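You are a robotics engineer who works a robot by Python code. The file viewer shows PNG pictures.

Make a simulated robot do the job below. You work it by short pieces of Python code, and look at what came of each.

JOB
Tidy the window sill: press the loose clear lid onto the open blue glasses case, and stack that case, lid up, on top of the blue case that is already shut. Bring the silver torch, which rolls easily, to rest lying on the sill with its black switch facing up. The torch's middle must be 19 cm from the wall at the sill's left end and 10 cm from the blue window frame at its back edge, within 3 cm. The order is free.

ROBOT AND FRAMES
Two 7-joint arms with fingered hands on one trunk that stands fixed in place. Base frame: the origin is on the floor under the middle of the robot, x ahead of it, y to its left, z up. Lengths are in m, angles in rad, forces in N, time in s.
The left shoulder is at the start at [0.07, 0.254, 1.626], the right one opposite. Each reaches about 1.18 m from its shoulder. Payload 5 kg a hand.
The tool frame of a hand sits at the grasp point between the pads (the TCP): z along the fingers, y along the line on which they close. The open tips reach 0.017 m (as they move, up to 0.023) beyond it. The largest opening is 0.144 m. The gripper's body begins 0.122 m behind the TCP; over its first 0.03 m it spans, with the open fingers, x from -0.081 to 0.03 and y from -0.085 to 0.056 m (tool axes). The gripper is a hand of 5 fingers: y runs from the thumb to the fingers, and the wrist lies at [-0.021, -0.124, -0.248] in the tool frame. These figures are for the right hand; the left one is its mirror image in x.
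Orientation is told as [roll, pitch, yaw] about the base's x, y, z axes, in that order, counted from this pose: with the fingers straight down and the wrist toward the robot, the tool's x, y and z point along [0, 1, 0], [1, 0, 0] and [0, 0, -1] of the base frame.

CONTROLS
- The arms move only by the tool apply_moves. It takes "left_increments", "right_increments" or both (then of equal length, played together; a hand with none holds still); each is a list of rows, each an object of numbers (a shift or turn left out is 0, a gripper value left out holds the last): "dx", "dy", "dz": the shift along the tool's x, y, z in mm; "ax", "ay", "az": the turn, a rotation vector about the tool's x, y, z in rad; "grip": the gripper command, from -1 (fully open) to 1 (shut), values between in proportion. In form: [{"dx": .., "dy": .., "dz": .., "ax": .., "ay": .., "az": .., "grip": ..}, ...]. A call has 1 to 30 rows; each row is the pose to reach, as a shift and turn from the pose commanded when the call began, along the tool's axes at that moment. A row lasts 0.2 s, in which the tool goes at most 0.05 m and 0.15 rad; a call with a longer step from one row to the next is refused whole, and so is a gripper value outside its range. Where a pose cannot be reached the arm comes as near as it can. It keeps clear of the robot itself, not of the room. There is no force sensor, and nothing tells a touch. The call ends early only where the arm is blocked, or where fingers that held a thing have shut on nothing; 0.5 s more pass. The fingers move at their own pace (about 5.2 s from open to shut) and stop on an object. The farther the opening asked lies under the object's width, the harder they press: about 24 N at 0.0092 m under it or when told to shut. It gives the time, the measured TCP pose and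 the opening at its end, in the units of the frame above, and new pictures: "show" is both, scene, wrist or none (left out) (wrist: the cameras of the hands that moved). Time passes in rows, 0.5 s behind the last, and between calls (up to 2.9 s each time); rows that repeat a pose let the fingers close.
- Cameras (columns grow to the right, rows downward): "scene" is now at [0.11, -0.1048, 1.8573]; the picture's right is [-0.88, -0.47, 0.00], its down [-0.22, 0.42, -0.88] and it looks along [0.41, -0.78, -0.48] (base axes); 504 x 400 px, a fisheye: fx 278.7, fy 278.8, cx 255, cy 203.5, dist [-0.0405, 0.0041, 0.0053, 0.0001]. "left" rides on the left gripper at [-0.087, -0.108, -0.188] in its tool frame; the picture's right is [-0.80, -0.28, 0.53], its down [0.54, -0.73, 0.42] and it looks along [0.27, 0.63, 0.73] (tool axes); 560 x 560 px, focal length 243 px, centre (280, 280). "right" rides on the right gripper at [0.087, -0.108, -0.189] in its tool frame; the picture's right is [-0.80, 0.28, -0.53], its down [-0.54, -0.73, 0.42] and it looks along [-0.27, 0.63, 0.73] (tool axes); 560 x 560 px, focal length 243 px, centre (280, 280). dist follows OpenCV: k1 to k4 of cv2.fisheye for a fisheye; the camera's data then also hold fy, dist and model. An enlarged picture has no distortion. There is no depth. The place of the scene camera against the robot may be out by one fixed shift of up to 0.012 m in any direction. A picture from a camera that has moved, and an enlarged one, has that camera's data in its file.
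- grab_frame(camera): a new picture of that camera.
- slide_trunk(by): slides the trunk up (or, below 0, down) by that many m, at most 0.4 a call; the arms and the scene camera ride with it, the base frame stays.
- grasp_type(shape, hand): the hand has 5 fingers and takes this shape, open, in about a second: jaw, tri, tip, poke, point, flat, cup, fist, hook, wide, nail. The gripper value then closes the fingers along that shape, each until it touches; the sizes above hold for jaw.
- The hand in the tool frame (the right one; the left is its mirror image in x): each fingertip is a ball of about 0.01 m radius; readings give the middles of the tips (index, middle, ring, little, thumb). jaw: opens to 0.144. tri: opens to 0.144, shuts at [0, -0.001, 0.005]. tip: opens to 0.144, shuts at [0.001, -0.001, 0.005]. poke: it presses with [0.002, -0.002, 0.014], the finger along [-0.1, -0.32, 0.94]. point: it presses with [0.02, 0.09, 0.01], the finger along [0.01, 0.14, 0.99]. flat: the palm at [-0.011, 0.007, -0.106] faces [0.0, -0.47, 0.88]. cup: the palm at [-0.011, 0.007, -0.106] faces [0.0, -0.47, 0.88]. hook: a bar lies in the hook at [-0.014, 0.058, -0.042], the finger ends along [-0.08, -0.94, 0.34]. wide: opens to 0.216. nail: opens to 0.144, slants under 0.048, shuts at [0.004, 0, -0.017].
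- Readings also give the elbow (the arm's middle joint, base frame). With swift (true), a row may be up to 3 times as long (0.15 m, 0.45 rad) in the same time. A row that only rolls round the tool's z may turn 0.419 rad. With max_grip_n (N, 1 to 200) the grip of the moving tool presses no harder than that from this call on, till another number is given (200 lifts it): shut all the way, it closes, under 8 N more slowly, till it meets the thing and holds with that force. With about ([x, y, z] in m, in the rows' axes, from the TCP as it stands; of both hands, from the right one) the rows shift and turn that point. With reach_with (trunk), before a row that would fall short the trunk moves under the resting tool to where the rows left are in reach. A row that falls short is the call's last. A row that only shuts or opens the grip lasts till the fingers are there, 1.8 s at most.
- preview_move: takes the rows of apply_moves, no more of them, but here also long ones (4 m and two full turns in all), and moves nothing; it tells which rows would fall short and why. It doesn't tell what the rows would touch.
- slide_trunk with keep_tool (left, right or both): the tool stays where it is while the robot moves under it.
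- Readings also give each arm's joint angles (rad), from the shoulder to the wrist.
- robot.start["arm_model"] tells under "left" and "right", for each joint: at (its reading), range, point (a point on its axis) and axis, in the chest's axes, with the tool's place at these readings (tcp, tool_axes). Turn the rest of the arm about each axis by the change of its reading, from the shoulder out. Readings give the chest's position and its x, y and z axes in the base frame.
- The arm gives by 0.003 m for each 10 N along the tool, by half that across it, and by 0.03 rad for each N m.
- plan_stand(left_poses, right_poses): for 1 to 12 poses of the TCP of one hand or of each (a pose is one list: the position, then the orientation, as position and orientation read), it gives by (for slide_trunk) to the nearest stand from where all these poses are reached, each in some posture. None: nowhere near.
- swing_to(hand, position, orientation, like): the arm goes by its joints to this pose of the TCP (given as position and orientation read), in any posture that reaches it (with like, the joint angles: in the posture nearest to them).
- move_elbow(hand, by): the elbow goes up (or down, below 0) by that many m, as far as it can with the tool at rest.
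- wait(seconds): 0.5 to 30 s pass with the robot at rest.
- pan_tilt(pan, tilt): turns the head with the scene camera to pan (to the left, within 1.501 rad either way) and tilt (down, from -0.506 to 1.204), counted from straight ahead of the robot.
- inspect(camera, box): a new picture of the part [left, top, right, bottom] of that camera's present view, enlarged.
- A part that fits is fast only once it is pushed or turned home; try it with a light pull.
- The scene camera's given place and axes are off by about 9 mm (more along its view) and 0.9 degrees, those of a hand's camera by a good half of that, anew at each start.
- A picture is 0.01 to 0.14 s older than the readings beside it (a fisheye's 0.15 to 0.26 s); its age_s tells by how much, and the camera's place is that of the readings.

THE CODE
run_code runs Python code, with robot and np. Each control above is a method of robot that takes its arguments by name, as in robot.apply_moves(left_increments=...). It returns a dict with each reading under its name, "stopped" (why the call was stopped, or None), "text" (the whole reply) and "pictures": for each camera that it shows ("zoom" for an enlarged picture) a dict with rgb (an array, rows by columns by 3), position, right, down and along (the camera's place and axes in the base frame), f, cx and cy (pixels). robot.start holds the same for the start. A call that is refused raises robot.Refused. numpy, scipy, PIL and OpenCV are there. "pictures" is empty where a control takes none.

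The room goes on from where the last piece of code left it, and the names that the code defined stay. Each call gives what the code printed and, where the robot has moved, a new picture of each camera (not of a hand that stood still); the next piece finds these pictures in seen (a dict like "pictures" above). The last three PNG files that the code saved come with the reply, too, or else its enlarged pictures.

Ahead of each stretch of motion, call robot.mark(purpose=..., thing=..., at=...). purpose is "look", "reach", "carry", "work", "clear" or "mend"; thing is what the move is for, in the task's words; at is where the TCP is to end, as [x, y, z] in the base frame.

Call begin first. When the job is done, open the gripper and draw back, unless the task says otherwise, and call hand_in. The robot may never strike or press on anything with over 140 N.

Request:
begin()

```text
The code runs in /workdir/runs/start0.
time: 0.0
left_position: [0.6868, -0.1059, 1.4029]
left_orientation: [0.002, 0.003, -0.001]
left_opening: 0.1436
left_shape: jaw
left_fingertips: [[-0.0091, 0.0815, 0.0046], [0.0162, 0.0822, 0.0059], [0.0385, 0.0828, -0.0008], [0.0609, 0.08, -0.0266], [-0.0008, -0.0829, 0.0027]]
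left_joint angles: [1.018, 0.073, -0.915, 1.871, 0.372, -2.018, 1.04]
left_elbow: [0.4794, 0.2618, 1.3997]
right_position: [0.3802, -0.5824, 1.3891]
right_orientation: [0.001, 0.001, 0.002]
right_opening: 0.1437
right_shape: jaw
right_fingertips: [[0.0093, 0.0811, 0.0051], [-0.0161, 0.0812, 0.0054], [-0.0385, 0.0821, 0.0001], [-0.061, 0.0804, -0.0267], [-0.0001, -0.083, 0.0033]]
right_joint angles: [0.257, 2.538, -1.042, 2.407, 1.124, 0.072, 0.876]
right_elbow: [-0.0063, -0.5456, 1.9835]
trunk travel left (down, up): [-0.723, 0.217]
chest position: [0.0065, -0.0049, 1.6253]
chest axes: [[1.0, 0.0002, -0.0039], [-0.0002, 1.0, 0.0026], [0.0039, -0.0026, 1.0]]
head pan, tilt: [-1.086, 0.494]
at 0 s; pictures: scene, right, left
```

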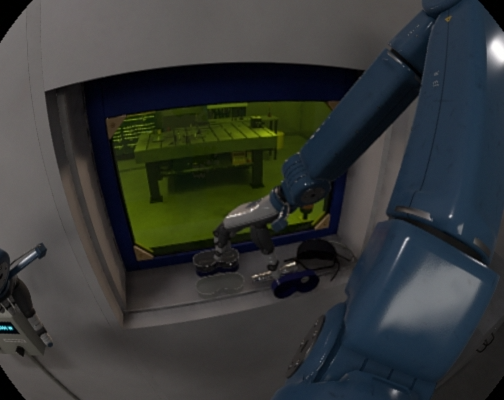

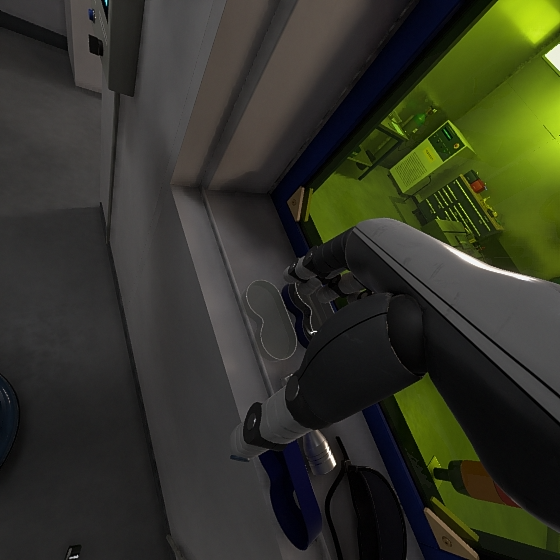

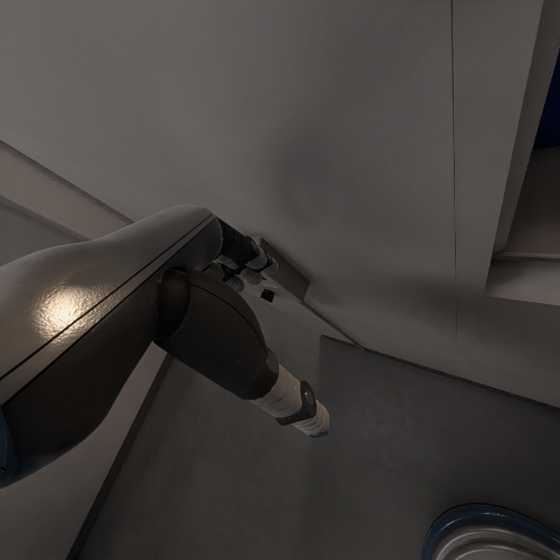

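```python
import numpy as np, cv2, json
from PIL import Image
S=robot.start
print({k:v for k,v in S.items() if k not in('pictures','text')})
for k,p in S['pictures'].items():
    print(k,{a:b for a,b in p.items() if a!='rgb'})
z=robot.inspect(camera='scene',box=[180,220,360,320])
print({a:b for a,b in z['pictures']['zoom'].items() if a!='rgb'}, z['pictures']['zoom']['rgb'].shape)
z2=robot.inspect(camera='right',box=[210,240,370,400])
z3=robot.inspect(camera='right',box=[230,380,410,560])
```

```text
{'stopped': None, 'time': 0.0, 'left_position': [0.6868, -0.1059, 1.4029], 'left_orientation': [0.002, 0.003, -0.001], 'left_opening': 0.1436, 'left_shape': 'jaw', 'left_fingertips': [[-0.0091, 0.0815, 0.0046], [0.0162, 0.0822, 0.0059], [0.0385, 0.0828, -0.0008], [0.0609, 0.08, -0.0266], [-0.0008, -0.0829, 0.0027]], 'left_joint angles': [1.018, 0.073, -0.915, 1.871, 0.372, -2.018, 1.04], 'left_elbow': [0.4794, 0.2618, 1.3997], 'right_position': [0.3802, -0.5824, 1.3891], 'right_orientation': [0.001, 0.001, 0.002], 'right_opening': 0.1437, 'right_shape': 'jaw', 'right_fingertips': [[0.0093, 0.0811, 0.0051], [-0.0161, 0.0812, 0.0054], [-0.0385, 0.0821, 0.0001], [-0.061, 0.0804, -0.0267], [-0.0001, -0.083, 0.0033]], 'right_joint angles': [0.257, 2.538, -1.042, 2.407, 1.124, 0.072, 0.876], 'right_elbow': [-0.0063, -0.5456, 1.9835], 'trunk travel left (down, up)': [-0.723, 0.217], 'chest position': [0.0065, -0.0049, 1.6253], 'chest axes': [[1.0, 0.0002, -0.0039], [-0.0002, 1.0, 0.0026], [0.0039, -0.0026, 1.0]], 'head pan, tilt': [-1.086, 0.494], 'arm_model': {'left': {'at': [1.01718, 0.07383, -0.91403, 1.87152, 0.37245, -2.01847, 1.03952], 'range': [[-1.15192, 2.96706], [-0.40143, 2.56563], [-2.56563, 2.56563], [0.03491, 2.51327], [-2.86234, 2.86234], [-2.00713, 2.00713], [-3.00197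, 3.00197]], 'point': [[0.0636, 0.176, 0.0002], [0.0636, 0.258, 0.0], [0.183, 0.2682, -0.0732], [0.4746, 0.2641, -0.2266], [0.5208, 0.1513, -0.1526], [0.5503, -0.0762, 0.0309], [0.5837, -0.0764, -0.0128]], 'axis': [[0.0, -1.0, 0.0026], [0.5224, 0.0022, 0.8527], [-0.8504, -0.0723, 0.5211], [-0.3753, -0.6108, -0.6972], [-0.1003, 0.7745, -0.6246], [-0.6849, -0.5091, -0.5214], [-0.6073, 0.0033, 0.7945]], 'slides': [False, False, False, False, False, False, False], 'tcp': [0.6763, -0.0986, -0.2164], 'tool_axes': [[-0.0002, 1.0, -0.0043], [1.0, 0.0003, 0.0068], [0.0068, -0.0043, -1.0]]}, 'right': {'at': [0.25726, 2.53719, -1.04266, 2.40681, 1.12347, 0.07173, 0.87581], 'range': [[-1.15192, 2.96706], [-0.40143, 2.56563], [-2.56563, 2.56563], [0.03491, 2.51327], [-2.86234, 2.86234], [-2.00713, 2.00713], [-3.00197, 3.00197]], 'point': [[0.0636, -0.1674, 0.0011], [0.0636, -0.2494, 0.0014], [0.0338, -0.3289, 0.1132], [-0.0142, -0.5394, 0.3621], [0.0754, -0.5792, 0.2585], [0.2426, -0.596, 0.0175], [0.276, -0.5961, -0.0262]], 'axis': [[0.0, -1.0, 0.0026], [-0.9661, -0.0007, -0.2582], [-0.2125, -0.5661, 0.7964], [0.7605, 0.416, 0.4986], [0.5691, -0.0571, -0.8203], [0.611, -0.6383, 0.4683], [0.6071, -0.0019, -0.7946]], 'slides': [False, False, False, False, False, False, False], 'tcp': [0.3685, -0.5753, -0.2299], 'tool_axes': [[-0.001, 1.0, -0.0032], [1.0, 0.001, 0.0066], [0.0066, -0.0031, -1.0]]}}}
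scene {'position': array([ 0.11  , -0.1048,  1.8573]), 'right': array([-0.8841, -0.4673,  0.0022]), 'down': array([-0.2248,  0.4212, -0.8787]), 'along': array([ 0.4097, -0.7773, -0.4774]), 'f': 278.7, 'cx': 255.0, 'cy': 203.5, 'fy': 278.8, 'dist': array([-0.0405,  0.0041,  0.0053,  0.0001]), 'model': 'fisheye', 'age_s': 0.189}
right {'position': array([ 0.2719, -0.4959,  1.5782]), 'right': array([ 0.286 , -0.7971,  0.5318]), 'down': array([-0.7257, -0.5426, -0.423 ]), 'along': array([ 0.6258, -0.2649, -0.7337]), 'f': 243.2, 'cx': 280.0, 'cy': 280.0, 'age_s': 0.034}
left {'position': array([ 0.579 , -0.1935,  1.5914]), 'right': array([-0.2838, -0.7961, -0.5345]), 'down': array([-0.7263,  0.5424, -0.4223]), 'along': array([ 0.6261,  0.2683, -0.7321]), 'f': 243.2, 'cx': 280.0, 'cy': 280.0, 'age_s': 0.023}
{'position': array([ 0.11  , -0.1048,  1.8573]), 'right': array([-0.8841, -0.4673,  0.0022]), 'down': array([-0.2248,  0.4212, -0.8787]), 'along': array([ 0.4097, -0.7773, -0.4774]), 'f': 694.1, 'cx': 206.1, 'cy': 66.0, 'age_s': 0.189} (504, 504, 3)
at 0 s; pictures: 002_zoom.png, 003_zoom.png, 004_zoom.png
```

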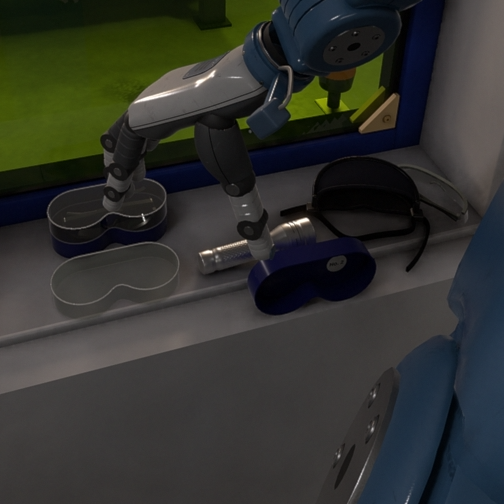

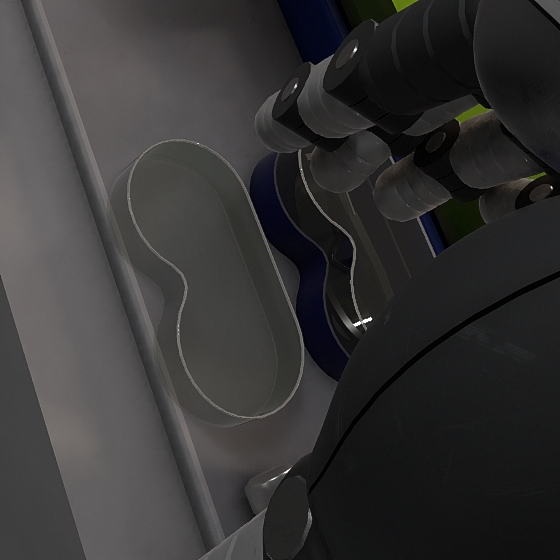

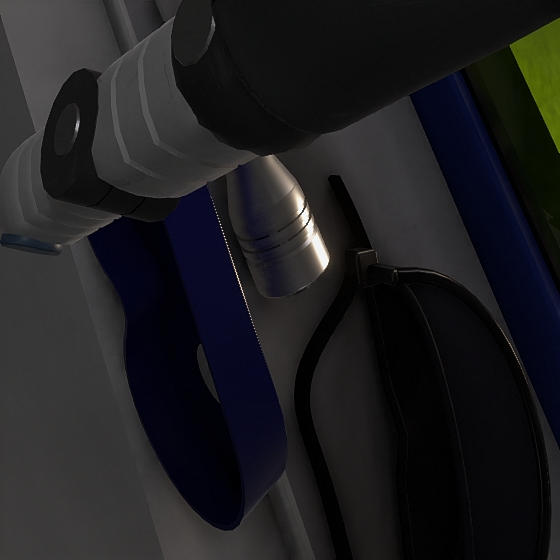

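```python
import os
def bright(rgb,g=0.6,gain=1.3):
    return (np.clip((rgb/255.*gain),0,1)**g*255).astype(np.uint8)
def save(p,name,scale=2,g=0.6,gain=1.3,grid=False):
    im=bright(p['rgb'],g,gain)
    im=cv2.resize(im,None,fx=scale,fy=scale,interpolation=cv2.INTER_CUBIC)
    Image.fromarray(im).save(name)
def zoom(cam,box):
    return robot.inspect(camera=cam,box=list(box))['pictures']['zoom']
def ray(p,u,v):
    x=(u-p['cx'])/p['f']; y=(v-p['cy'])/p.get('fy',p['f'])
    if p.get('model')=='fisheye':
        td=np.hypot(x,y); th=td; k=p['dist']
        for _ in range(20):
            th=td/(1+k[0]*th**2+k[1]*th**4+k[2]*th**6+k[3]*th**8)
        s=np.tan(th)/td if td>1e-9 else 1
        x*=s;y*=s
    d=x*p['right']+y*p['down']+p['along']
    return np.array(p['position']),d/np.linalg.norm(d)
def proj(p,X):
    X=np.atleast_2d(X)-p['position']
    x=X@p['right'];y=X@p['down'];z=X@p['along']
    x=x/z;y=y/z
    if p.get('model')=='fisheye':
        r=np.hypot(x,y);th=np.arctan(r);k=p['dist']
        td=th*(1+k[0]*th**2+k[1]*th**4+k[2]*th**6+k[3]*th**8)
        x=x*td/r;y=y*td/r
    return np.stack([p['cx']+p['f']*x,p['cy']+p.get('fy',p['f'])*y],1)
def onz(p,u,v,z):
    o,d=ray(p,u,v); return o+d*(z-o[2])/d[2]
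def tri(obs):
    A=np.zeros((3,3));b=np.zeros(3);rs=[ray(*o) for o in obs]
    for o,d in rs:
        M=np.eye(3)-np.outer(d,d);A+=M;b+=M@o
    X=np.linalg.solve(A,b)
    return X,[round(float(np.linalg.norm(np.cross(X-o,d))),4) for o,d in rs]
np.set_printoptions(precision=4,suppress=True)
sA=zoom('scene',[185,238,255,308]); save(sA,'a.png')
sB=zoom('scene',[245,235,325,315]); save(sB,'b.png')
sC=zoom('scene',[100,225,220,345]); save(sC,'c.png')
for p in (sA,sB,sC): print({a:b for a,b in p.items() if a!='rgb'})
```

```text
{'position': array([ 0.11  , -0.1048,  1.8573]), 'right': array([-0.8841, -0.4673,  0.0022]), 'down': array([-0.2248,  0.4212, -0.8787]), 'along': array([ 0.4097, -0.7773, -0.4774]), 'f': 1787.6, 'cx': 495.2, 'cy': -222.7, 'age_s': 0.189}
{'position': array([ 0.11  , -0.1048,  1.8573]), 'right': array([-0.8841, -0.4673,  0.0022]), 'down': array([-0.2248,  0.4212, -0.8787]), 'along': array([ 0.4097, -0.7773, -0.4774]), 'f': 1557.5, 'cx': 68.0, 'cy': -176.9, 'age_s': 0.189}
{'position': array([ 0.11  , -0.1048,  1.8573]), 'right': array([-0.8841, -0.4673,  0.0022]), 'down': array([-0.2248,  0.4212, -0.8787]), 'along': array([ 0.4097, -0.7773, -0.4774]), 'f': 856.0, 'cx': 611.9, 'cy': -60.9, 'age_s': 0.189}
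at 0 s; pictures: a.png, b.png, c.png
```

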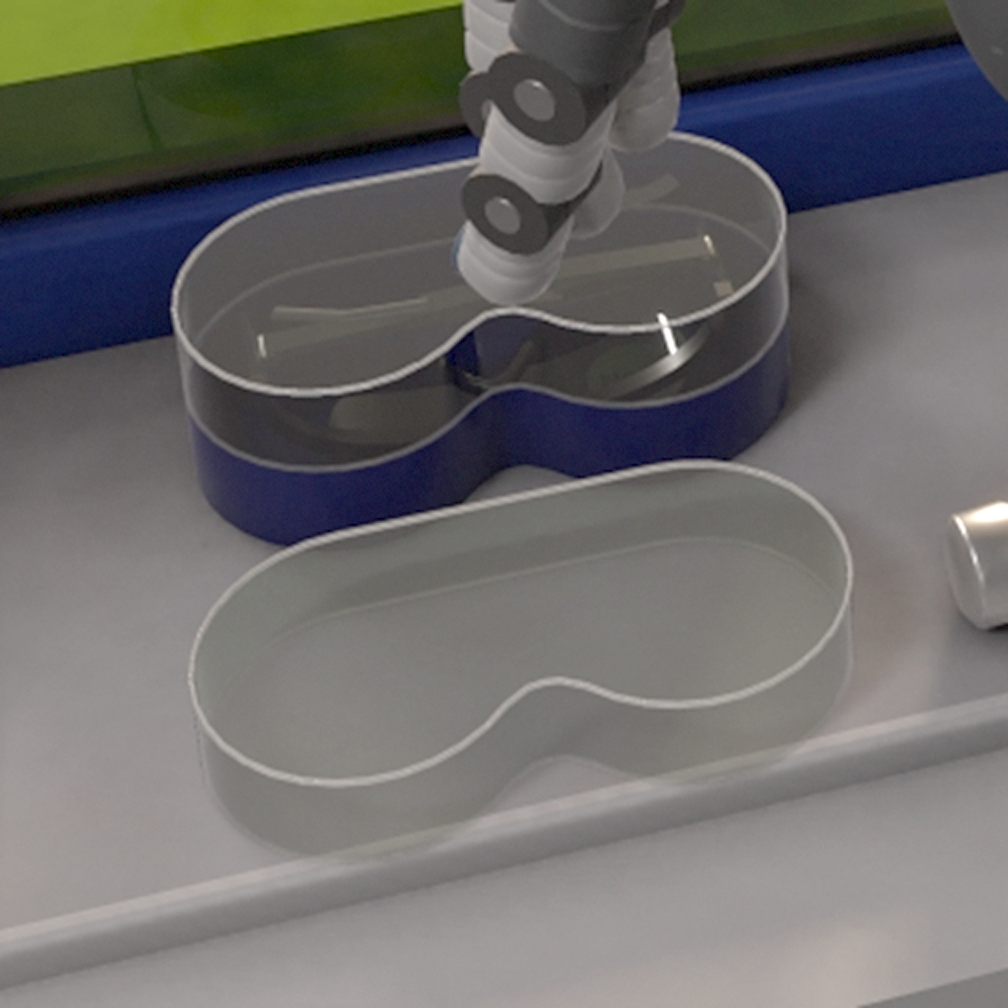

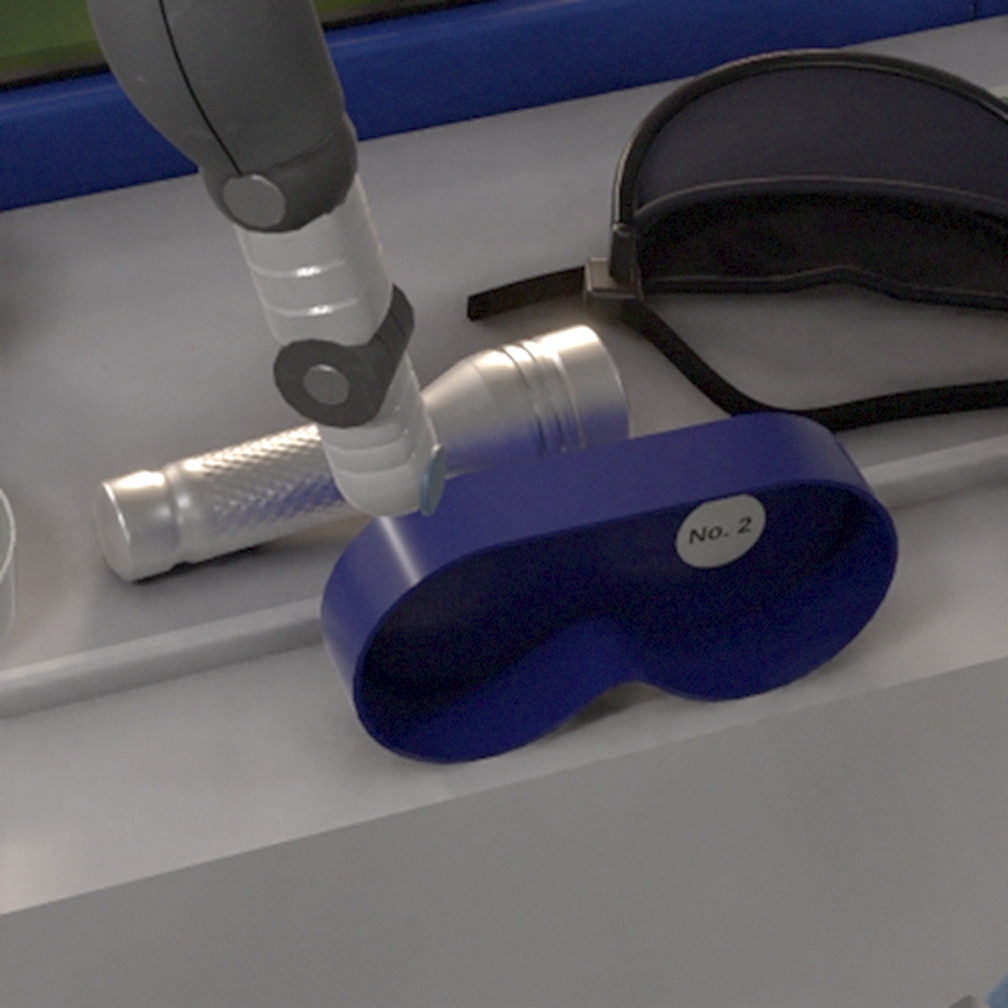

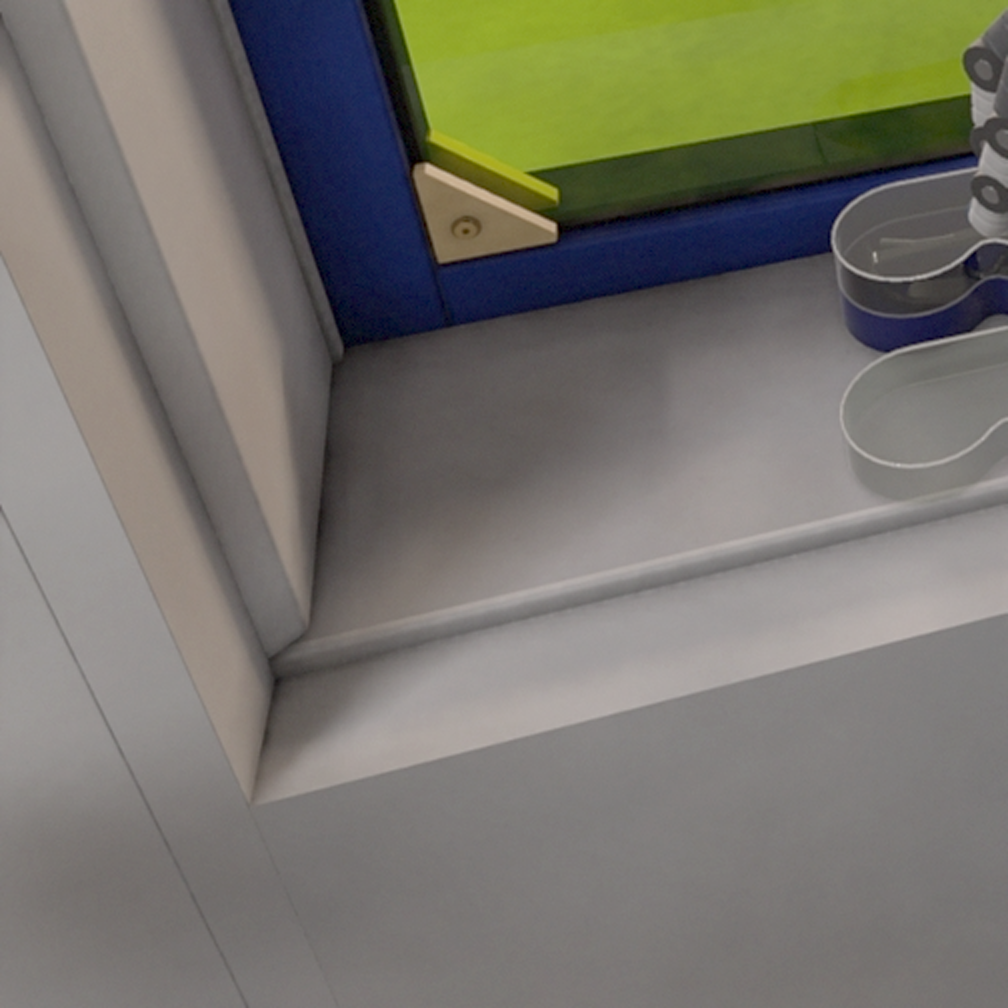

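```python
rA=zoom('right',[230,265,335,370]); save(rA,'a.png',scale=1.8)
rB=zoom('right',[240,420,380,560]); save(rB,'b.png',scale=1.8,g=0.5)
rC=zoom('right',[160,140,320,300]); save(rC,'c.png',scale=1.8)
```

```text
at 0 s; pictures: a.png, b.png, c.png
```

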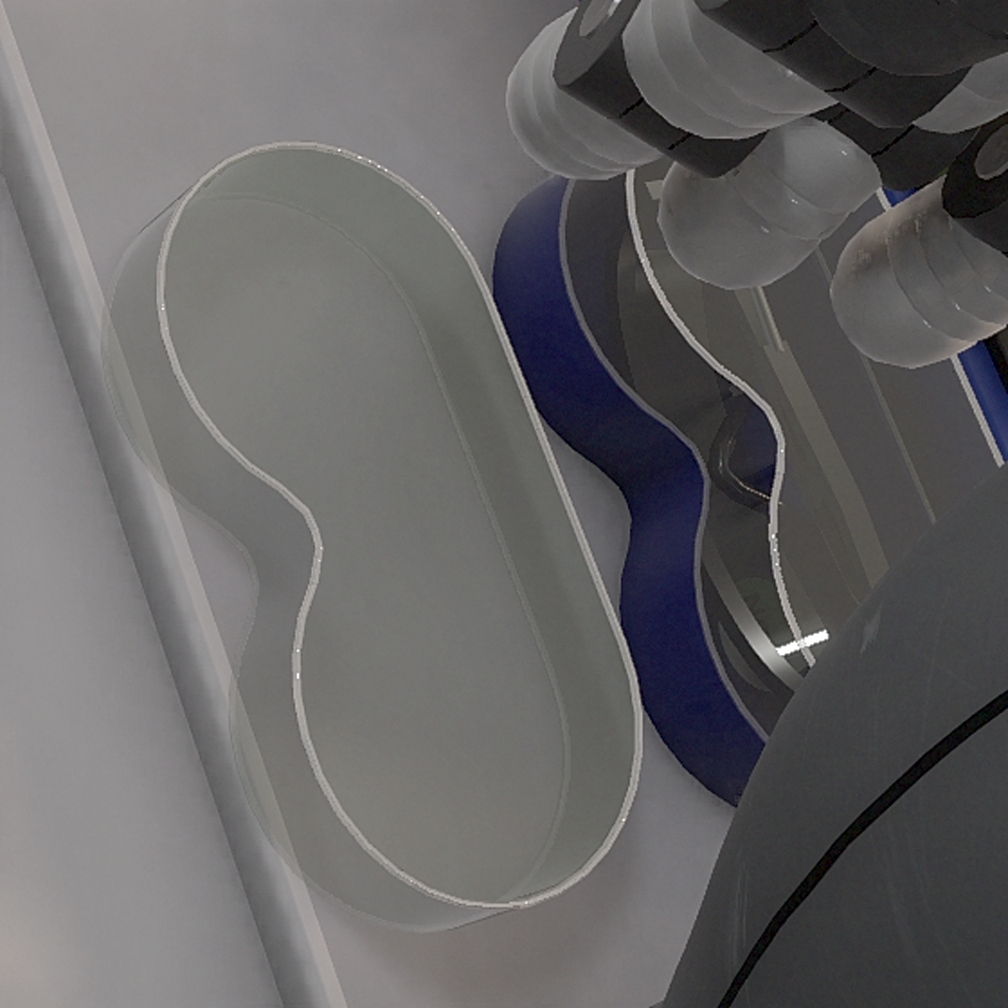

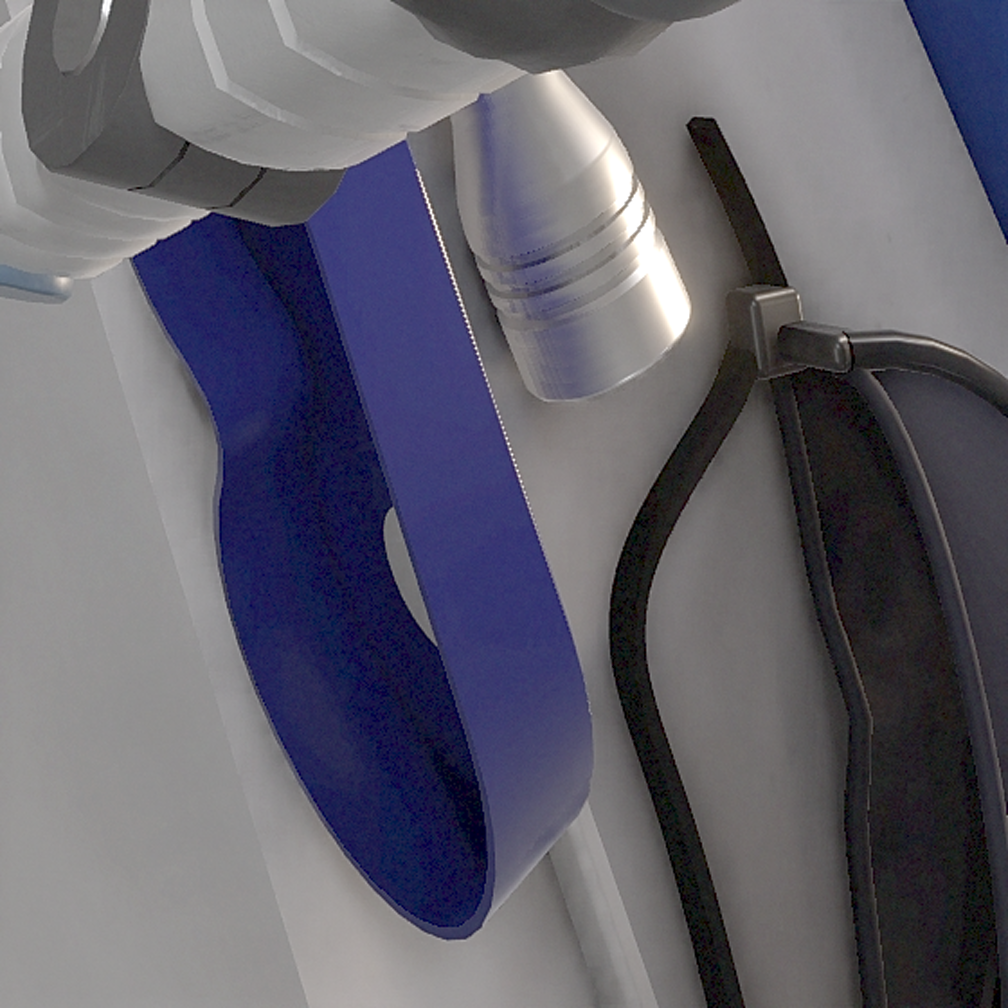

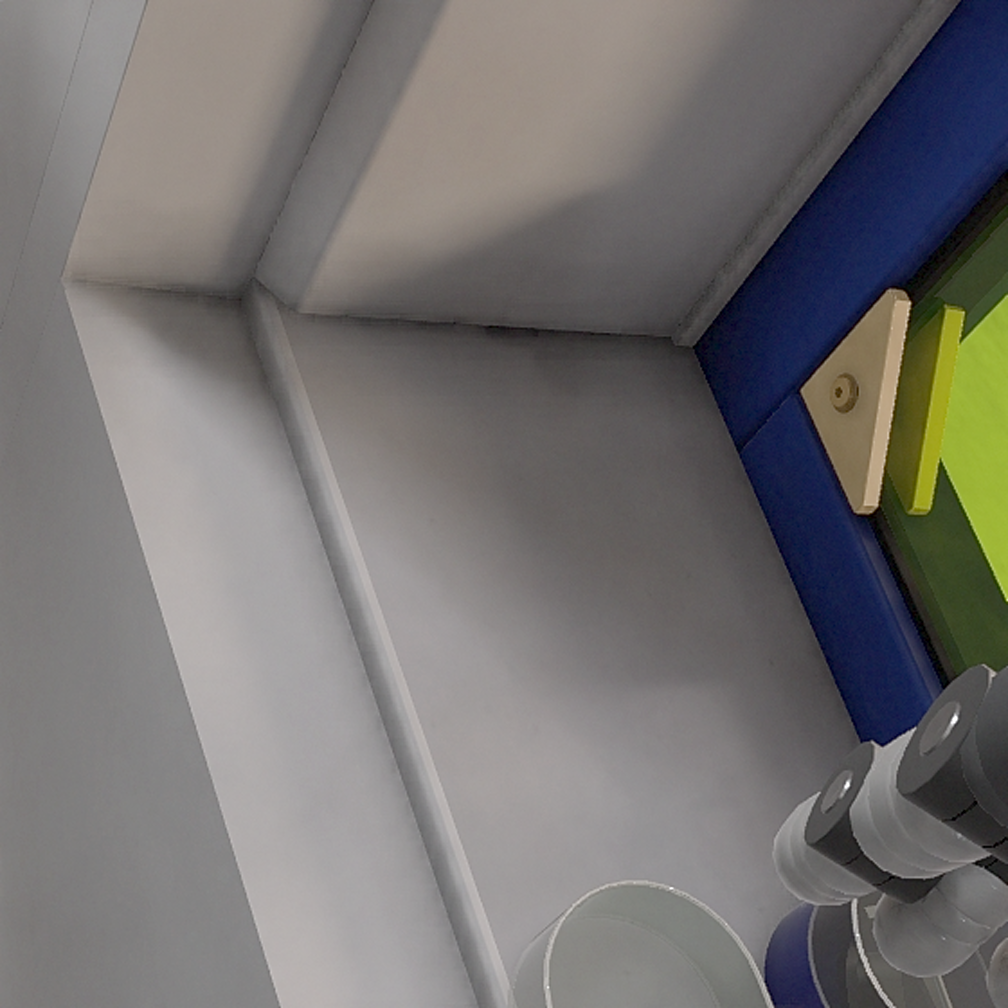

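```python
def T(name,a,pa,b,pb,sa=2,sb=1.8):
    X,e=tri([(a,pa[0]/sa,pa[1]/sa),(b,pb[0]/sb,pb[1]/sb)]);print(name,X,e);return X
P={}
P['front_corner']=T('front corner',sC,(252,803),rC,(65,281))
P['step_low']=T('step low',sC,(275,680),rC,(243,298))
P['wall_in']=T('wall inner',sC,(307,632),rC,(300,313))
P['back_corner']=T('back',sC,(344,349),rC,(694,347))
P['seam']=T('seam',sC,(448,326),rC,(741,449))
P['screw']=T('screw',sC,(465,229),rC,(840,393))
P['tri']=T('tri',sC,(439,264),rC,(800,390))
P['lidnotch']=T('lid notch',sA,(553,681),rA,(316,535))
P['casenotch']=T('case notch',sA,(510,313),rA,(778,432))
P['casenotchmid']=T('case notch mid',sA,(512,388),rA,(703,468))
P['casenotchlow']=T('case notch low',sA,(516,465),rA,(630,505))
P['opennotch']=T('open notch',sB,(632,680),rB,(218,440))
P['glasstip']=T('glass tip',sB,(470,300),rB,(703,120))
P['hinge']=T('hinge',sB,(588,262),rB,(795,290))
```

```text
front corner [ 0.7147 -0.3228  1.124 ] [0.0024, 0.0024]
step low [ 0.7638 -0.3692  1.1225] [0.0015, 0.0015]
wall inner [ 0.7655 -0.3905  1.1321] [0.0012, 0.0012]
back [ 0.9176 -0.5288  1.129 ] [0.0026, 0.0026]
seam [ 0.8831 -0.5733  1.1248] [0.0031, 0.0031]
screw [ 0.8665 -0.5891  1.194 ] [0.0033, 0.0033]
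tri [ 0.88   -0.5763  1.1725] [0.0027, 0.0027]
lid notch [ 0.5169 -0.6449  1.1615] [0.0046, 0.0046]
case notch [ 0.5948 -0.7386  1.1803] [0.0044, 0.0044]
case notch mid [ 0.5932 -0.7357  1.1552] [0.005, 0.005]
case notch low [ 0.5909 -0.7327  1.1293] [0.0056, 0.0056]
open notch [ 0.2803 -0.7429  1.1725] [0.0043, 0.0043]
glass tip [ 0.3668 -0.8224  1.2175] [0.0032, 0.0032]
hinge [ 0.3416 -0.8546  1.2189] [0.0021, 0.0021]
at 0 s; pictures: none, as the robot has not moved
```

```python
s0=S['pictures']['scene']; r0=S['pictures']['right']; l0=S['pictures']['left']
for z in (1.12,):
    A=onz(sC,252/2,803/2,z);B=onz(sB,1008/2,657/2,z);print(A,B,np.degrees(np.arctan2(*(B-A)[[1,0]])))
    A=onz(rC,65/1.8,281/1.8,z);B=onz(rB,308/1.8,1008/1.8,z);print(A,B,np.degrees(np.arctan2(*(B-A)[[1,0]])))
for z in (1.13,):
    A=onz(sC,344/2,349/2,z);B=onz(sB,975/2,20/2,z);print(A,B,np.degrees(np.arctan2(*(B-A)[[1,0]])))
    A=onz(rC,694/1.8,347/1.8,z);B=onz(rB,1008/1.8,250/1.8,z);print(A,B,np.degrees(np.arctan2(*(B-A)[[1,0]])))
sW=zoom('scene',[110,150,370,400])
sD=zoom('scene',[295,215,375,295]); save(sD,'a.png')
lA=zoom('left',[440,200,560,320]); save(lA,'b.png',scale=1.8)
save(s0,'c.png',scale=2.5)
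```

```text
[ 0.7211 -0.3248  1.12  ] [ 0.1964 -0.8513  1.12  ] -134.9040759384713
[ 0.7153 -0.3215  1.12  ] [ 0.1941 -0.8349  1.12  ] -135.4328875807308
[ 0.9202 -0.5303  1.13  ] [ 0.2906 -1.1698  1.13  ] -134.54900899683128
[ 0.912  -0.5278  1.13  ] [ 0.3934 -1.0336  1.13  ] -135.711371332141
at 0 s; pictures: a.png, b.png, c.png
```

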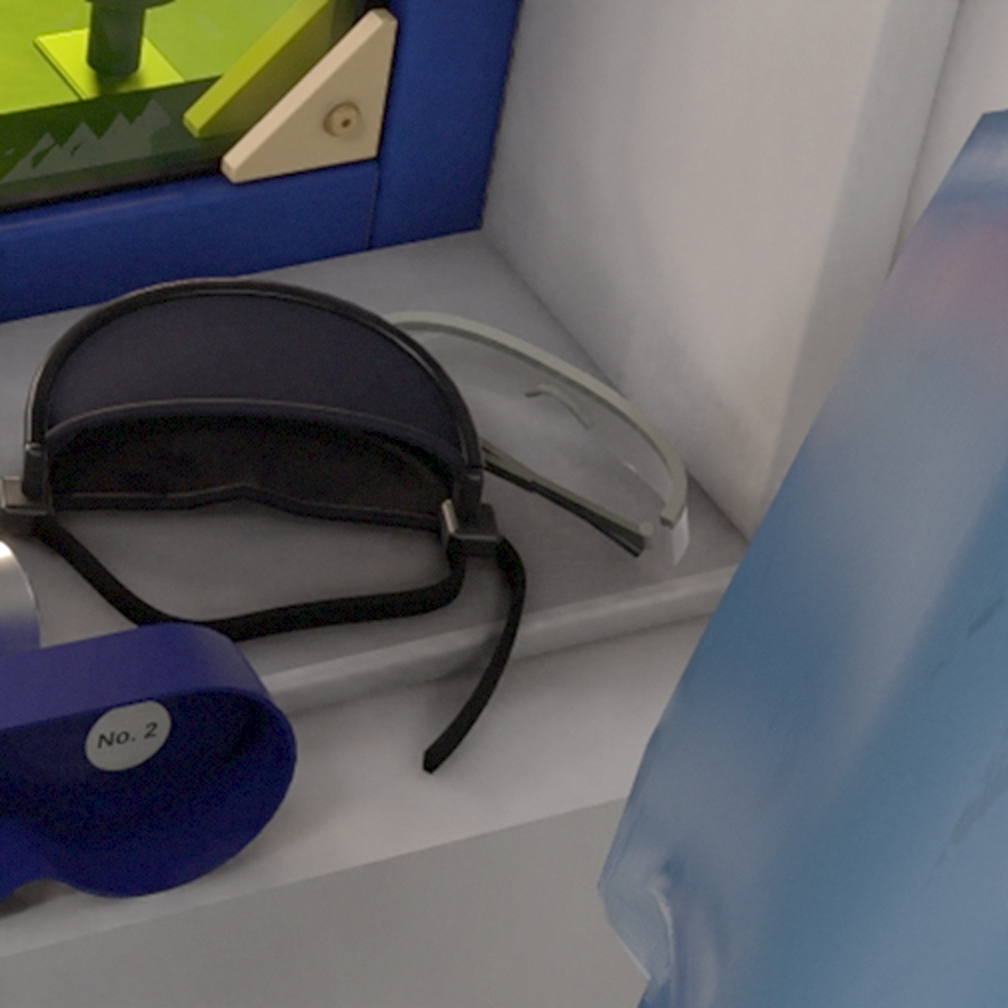

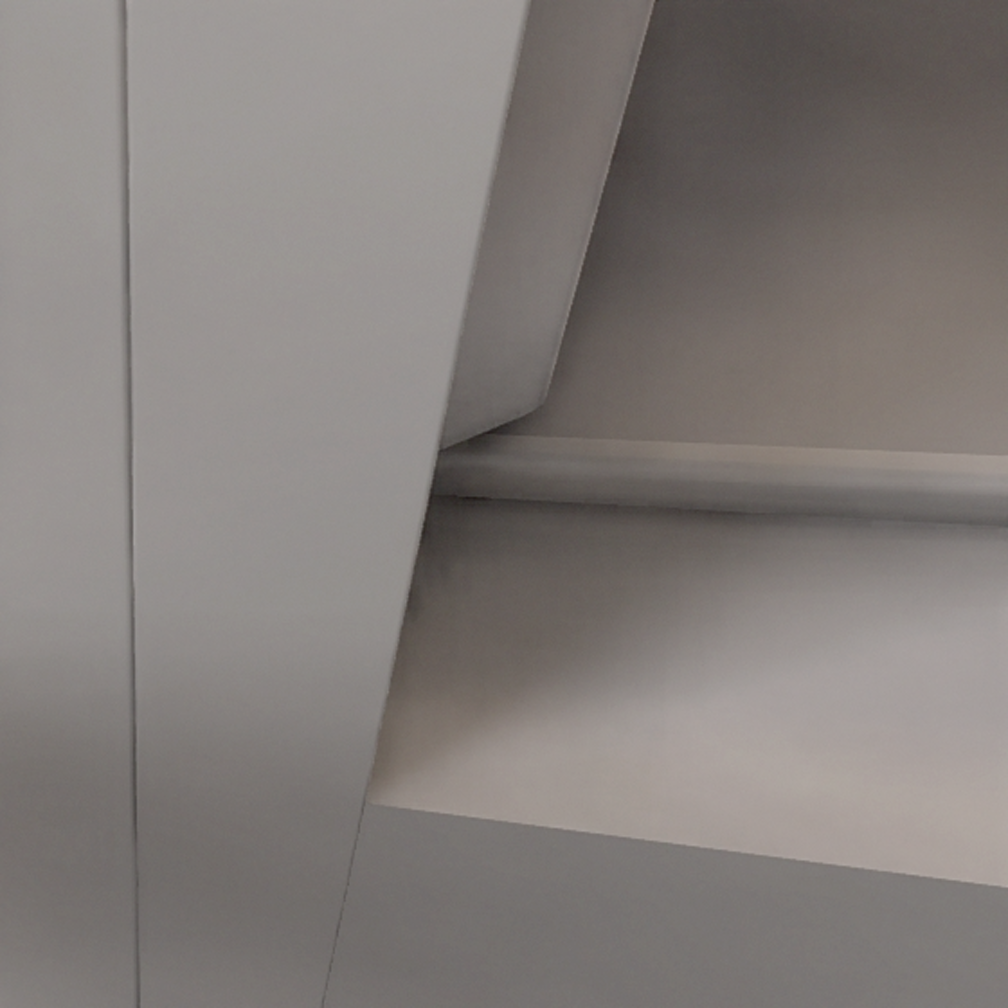

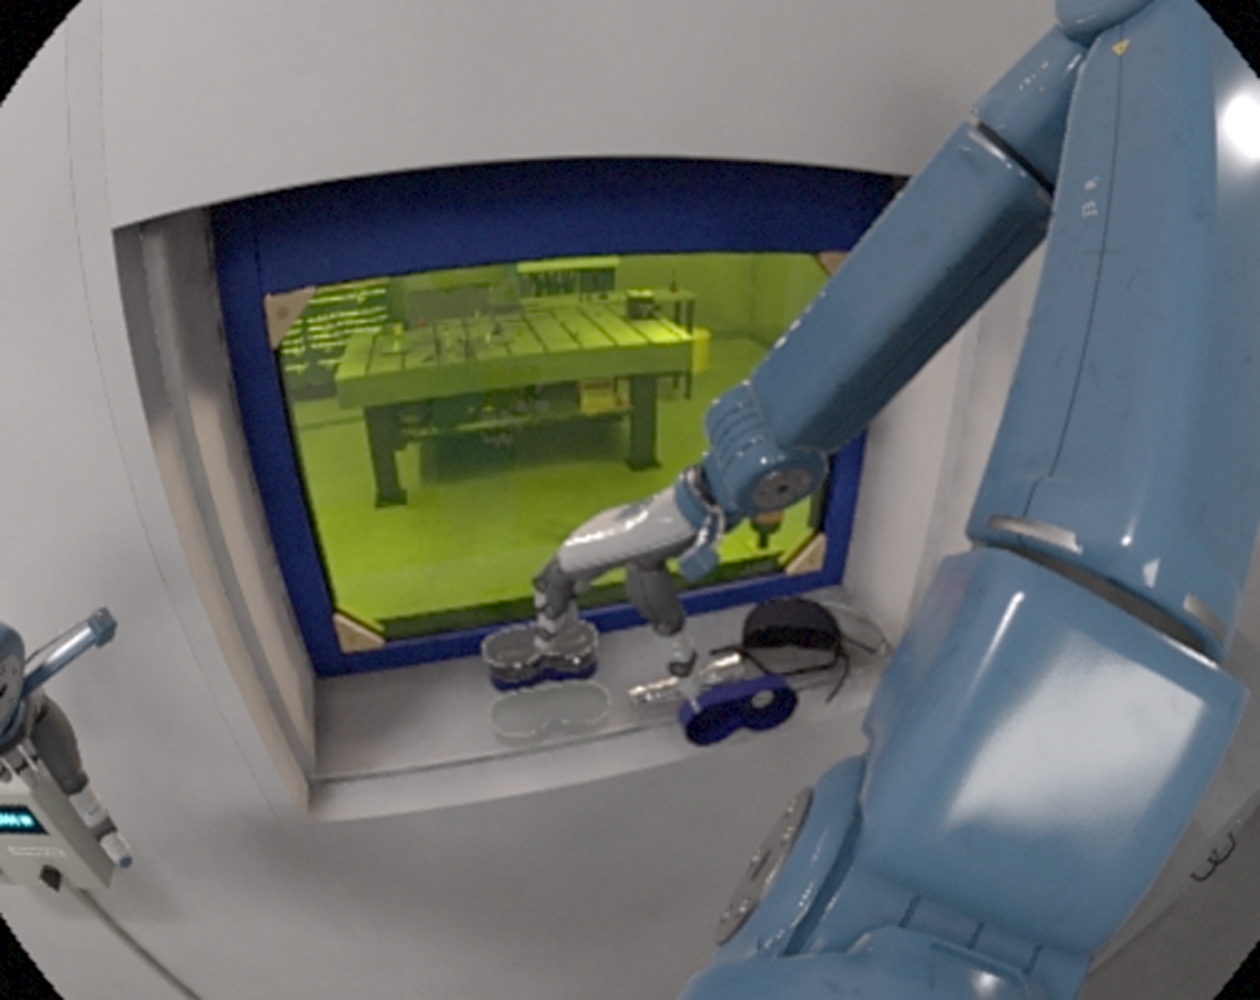

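```python
from scipy.spatial.transform import Rotation as Rot, Slerp
from scipy.optimize import least_squares
c45=np.sqrt(.5)
W=np.array([[-c45,c45,0],[-c45,-c45,0],[0,0,1]])  # columns a,b,z in base
def toB(x): return np.asarray(x,float)@W.T
def toS(x): return np.asarray(x,float)@W
R0=np.array([[0,1,0],[1,0,0],[0,0,-1.]]).T
def Rof(o): return Rot.from_euler('xyz',o).as_matrix()@R0
def rpy(R): return Rot.from_matrix(R@R0.T).as_euler('xyz')
CAL={'scene':np.zeros(6),'right':np.zeros(6),'left':np.zeros(6)}
def corr(p,cam,c=None):
    c=CAL[cam] if c is None else c
    M=np.stack([p['right'],p['down'],p['along']],1)
    U,_,V=np.linalg.svd(M);M=U@V
    q=dict(p);q['position']=p['position']+M@c[:3]
    M2=M@Rot.from_rotvec(c[3:]).as_matrix()
    q['right'],q['down'],q['along']=M2.T
    return q
OBS=[]
def ob(cam,p,uv,spec,s,sig=0.0012): OBS.append((cam,{k:v for k,v in p.items() if k!='rgb'},uv[0]/s,uv[1]/s,spec,sig))
FC=('aL0','bF','z0');SL=('aL0b','bS','z0');WI=('aL','wi_b','z1');BC=('bc_a','bW','z1');SE=('se_a','bW','z1');SC=('sc_a','sc_b','sc_z');TR=('tr_a','tr_b','tr_z')
LN=('ln_a','ln_b','ln_z');CN=('cn_a','cn_b','cn_z');CM=('cn_a','cn_b','cm_z');CL=('cn_a','cl_b','z1')
for sp,a,b in [(FC,(252,803),(65,281)),(SL,(275,680),(243,298)),(WI,(307,632),(300,313)),(BC,(344,349),(694,347)),(SE,(448,326),(741,449)),(SC,(465,229),(840,393)),(TR,(439,264),(800,390))]:
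    ob('scene',sC,a,sp,2);ob('right',rC,b,sp,1.8)
for sp,a,b in [(LN,(553,681),(316,535)),(CN,(510,313),(778,432)),(CM,(512,388),(703,468)),(CL,(516,465),(630,505))]:
    ob('scene',sA,a,sp,2,0.002);ob('right',rA,b,sp,1.8,0.002)
ob('left',lA,(366,803),FC,1.8);ob('left',lA,(545,403),WI,1.8)
ob('scene',sB,(1008,657),('f1','bF','z0'),2);ob('scene',sB,(0,914),('f2','bF','z0'),2);ob('right',rB,(308,1008),('f3','bF','z0'),1.8);ob('right',rC,(279,1008),('f4','bF','z0'),1.8);ob('left',lA,(1008,888),('f5','bF','z0'),1.8)
ob('scene',sB,(0,211),('f6','bW','z1'),2);ob('scene',sD,(370,250),('se2_a','bW','z1'),2);ob('right',rB,(1008,250),('f7','bW','z1'),1.8);ob('right',rC,(860,742),('f8','bW','z1'),1.8)
ob('scene',sC,(0,262),('aL0','bF','f9'),2);ob('right',rC,(147,0),('aL0','bF','f10'),1.8);ob('left',lA,(530,0),('aL0','bF','f11'),1.8);ob('scene',s0,(111,229),('aL0','bF','zTop'),2.5,0.003)
ob('scene',sB,(470,300),('g_a','g_b','g_z'),2,0.002);ob('right',rB,(712,120),('g_a','g_b','g_z'),1.8,0.002)
ob('scene',sD,(343,121),('sc2_a','sc_b','sc_z'),2)
ob('scene',sD,(481,230),('aR','bW','z1'),2)
rD=zoom('right',[410,490,480,560]);save(rD,'a.png',scale=1.8)
PAR={}
def solve(verbose=True):
    names=[]
    for cam,p,u,v,sp,sg in OBS:
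        for i,n in enumerate(sp):
            if isinstance(n,str) and n not in names:
                names.append(n)
                if n not in PAR:
                    PAR[n]=toS(onz(p,u,v,1.13))[i] if i<2 else 1.15
    cams=list(CAL)
    def res(x):
        d=dict(zip(names,x[18:]));r=[]
        for cam,p,u,v,sp,sg in OBS:
            q=corr(p,cam,x[6*cams.index(cam):6*cams.index(cam)+6])
            X=toB([d[n] if isinstance(n,str) else n for n in sp])
            o,dd=ray(q,u,v);w=(X-o)/np.linalg.norm(X-o)
            r+=list((w-dd)/sg)
        for i,cam in enumerate(cams):
            s=np.array([.007,.007,.009,.01,.01,.01]) if cam=='scene' else np.array([.003,.003,.004,.006,.006,.006])
            r+=list(x[6*i:6*i+6]/s)
        return np.array(r)
    x0=np.r_[np.concatenate([CAL[c] for c in cams]),[PAR[n] for n in names]]
    so=least_squares(res,x0,loss='soft_l1',f_scale=2)
    sd=np.sqrt(np.diag(np.linalg.pinv(so.jac.T@so.jac)))
    for i,c in enumerate(cams): CAL[c]=so.x[6*i:6*i+6]; print(c,CAL[c],sd[6*i:6*i+6])
    for n,v in zip(names,so.x[18:]): PAR[n]=v
    if verbose:
        print({n:(round(v,4),round(s,4)) for n,v,s in zip(names,so.x[18:].tolist(),sd[18:].tolist()) if not n.startswith('f')})
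        e=np.linalg.norm(so.fun[:-18].reshape(-1,3),axis=1);print([(OBS[i][0],OBS[i][4],round(float(e[i]),1)) for i in np.where(e>2)[0]])
solve()
```

```text
scene [ 0.0061 -0.0065  0.0081 -0.0099  0.0026  0.0013] [0.0047 0.0049 0.0055 0.0043 0.0039 0.0021]
right [ 0.0013 -0.0007  0.0022 -0.0005  0.004  -0.0098] [0.0027 0.0028 0.0034 0.0036 0.004  0.0014]
left [-0.0013  0.0028  0.0007 -0.0039 -0.0027  0.0031] [0.0029 0.0029 0.0037 0.0052 0.0034 0.0052]
{'aL0': (-0.2688, 0.0035), 'bF': (0.7321, 0.004), 'z0': (1.1267, 0.0065), 'aL0b': (-0.2695, 0.0037), 'bS': (0.7986, 0.0047), 'aL': (-0.2532, 0.0036), 'wi_b': (0.8121, 0.0048), 'z1': (1.1398, 0.0066), 'bc_a': (-0.2613, 0.0039), 'bW': (1.0101, 0.0069), 'se_a': (-0.2036, 0.0035), 'sc_a': (-0.1818, 0.0038), 'sc_b': (1.0105, 0.0073), 'sc_z': (1.2073, 0.0065), 'tr_a': (-0.2004, 0.004), 'tr_b': (1.0122, 0.0074), 'tr_z': (1.1858, 0.0068), 'ln_a': (0.0953, 0.0031), 'ln_b': (0.8191, 0.0066), 'ln_z': (1.1661, 0.0091), 'cn_a': (0.1054, 0.0031), 'cn_b': (0.928, 0.0083), 'cn_z': (1.195, 0.0084), 'cm_z': (1.1673, 0.0089), 'cl_b': (0.9263, 0.0061), 'se2_a': (0.6161, 0.0084), 'zTop': (1.8617, 0.005), 'g_a': (0.3639, 0.0105), 'g_b': (0.9155, 0.0172), 'g_z': (1.1418, 0.0194), 'sc2_a': (0.594, 0.0082), 'aR': (0.6682, 0.009)}
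[]
at 0 s; pictures: a.png
```

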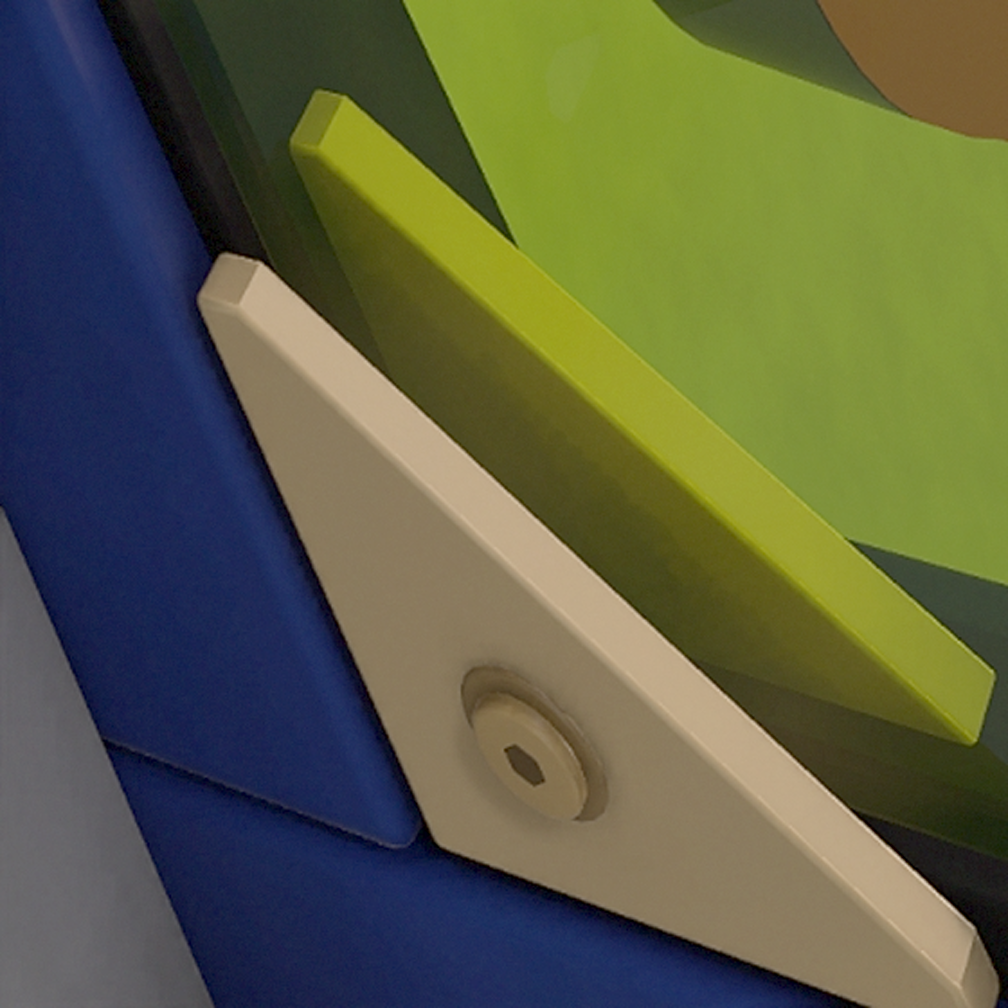

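```python
ob('right',rD,(523,765),('sc2_a','sc_b','sc_z'),1.8)
ob('right',rD,(103,738),('se2_a','bW','z1'),1.8)
ob('right',rD,(436,845),('tr2_a','tr_b','tr_z'),1.8);ob('scene',sD,(376,157),('tr2_a','tr_b','tr_z'),2)
solve()
def ortho(p,cam,val,r1,r2,ppm=4000,plane='z',step=0.01,g=0.6,gain=1.3):
    q=corr(p,cam)
    A=np.arange(r1[0],r1[1],1/ppm);B=np.arange(r2[1],r2[0],-1/ppm)
    AA,BB=np.meshgrid(A,B);V=np.full_like(AA,val)
    X={'z':np.stack([AA,BB,V],-1),'b':np.stack([AA,V,BB],-1),'a':np.stack([V,AA,BB],-1)}[plane]
    uv=proj(q,toB(X.reshape(-1,3))).reshape(*AA.shape,2).astype(np.float32)-0.5
    im=cv2.remap(bright(p['rgb'],g,gain),uv[...,0],uv[...,1],cv2.INTER_CUBIC)
    ov=im.copy()
    for a in np.arange(np.ceil(r1[0]/step)*step,r1[1],step):
        x=int(round((a-r1[0])*ppm));cv2.line(ov,(x,0),(x,im.shape[0]),(255,255,0),1)
    for b in np.arange(np.ceil(r2[0]/step)*step,r2[1],step):
        y=int(round((r2[1]-b)*ppm));cv2.line(ov,(0,y),(im.shape[1],y),(255,255,0),1)
    im=cv2.addWeighted(im,.8,ov,.2,0)
    for a in np.arange(np.ceil(r1[0]/step/2)*step*2,r1[1],step*2):
        cv2.putText(im,'%.2f'%a,(int((a-r1[0])*ppm)-16,12),0,.42,(255,80,80),1)
    for b in np.arange(np.ceil(r2[0]/step/2)*step*2,r2[1],step*2):
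        cv2.putText(im,'%.2f'%b,(0,int((r2[1]-b)*ppm)+4),0,.42,(255,80,80),1)
    return im
zl=PAR['ln_z'];zc=PAR['cn_z']
Image.fromarray(np.vstack([ortho(sA,'scene',zl,(-0.02,0.22),(0.78,0.90)),ortho(rA,'right',zl,(-0.02,0.22),(0.78,0.90))])).save('a.png')
Image.fromarray(np.vstack([ortho(sA,'scene',zc,(-0.02,0.22),(0.89,1.01)),ortho(rA,'right',zc,(-0.02,0.22),(0.89,1.01))])).save('b.png')
Image.fromarray(np.vstack([ortho(sB,'scene',0.745,(0.18,0.46),(1.10,1.22),plane='b'),ortho(rB,'right',0.745,(0.18,0.46),(1.10,1.22),plane='b')])).save('c.png')
```

```text
scene [ 0.0068 -0.0057  0.0084 -0.0089  0.0015  0.0017] [0.0045 0.0046 0.0054 0.004  0.0035 0.0019]
right [ 0.0013 -0.0007  0.0021 -0.      0.0043 -0.0095] [0.0027 0.0028 0.0034 0.0028 0.0039 0.0012]
left [-0.0014  0.0027  0.0006 -0.0038 -0.0028  0.0028] [0.0029 0.0028 0.0037 0.0052 0.0034 0.0052]
{'aL0': (-0.2689, 0.0035), 'bF': (0.7322, 0.0039), 'z0': (1.1271, 0.0062), 'aL0b': (-0.2697, 0.0037), 'bS': (0.7988, 0.0046), 'aL': (-0.2534, 0.0036), 'wi_b': (0.8123, 0.0046), 'z1': (1.1401, 0.0062), 'bc_a': (-0.2618, 0.0039), 'bW': (1.0105, 0.0065), 'se_a': (-0.204, 0.0035), 'sc_a': (-0.1816, 0.0037), 'sc_b': (1.0098, 0.0068), 'sc_z': (1.2082, 0.0061), 'tr_a': (-0.2008, 0.0038), 'tr_b': (1.0128, 0.0068), 'tr_z': (1.1861, 0.0063), 'ln_a': (0.0951, 0.003), 'ln_b': (0.8192, 0.0064), 'ln_z': (1.1664, 0.0088), 'cn_a': (0.1052, 0.003), 'cn_b': (0.9284, 0.0077), 'cn_z': (1.195, 0.008), 'cm_z': (1.1673, 0.0084), 'cl_b': (0.9266, 0.0057), 'se2_a': (0.6139, 0.008), 'zTop': (1.8617, 0.0049), 'g_a': (0.3626, 0.0099), 'g_b': (0.9138, 0.0167), 'g_z': (1.144, 0.0188), 'sc2_a': (0.5938, 0.0079), 'aR': (0.6674, 0.0086), 'tr2_a': (0.6125, 0.0082)}
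[]
at 0 s; pictures: a.png, b.png, c.png
```

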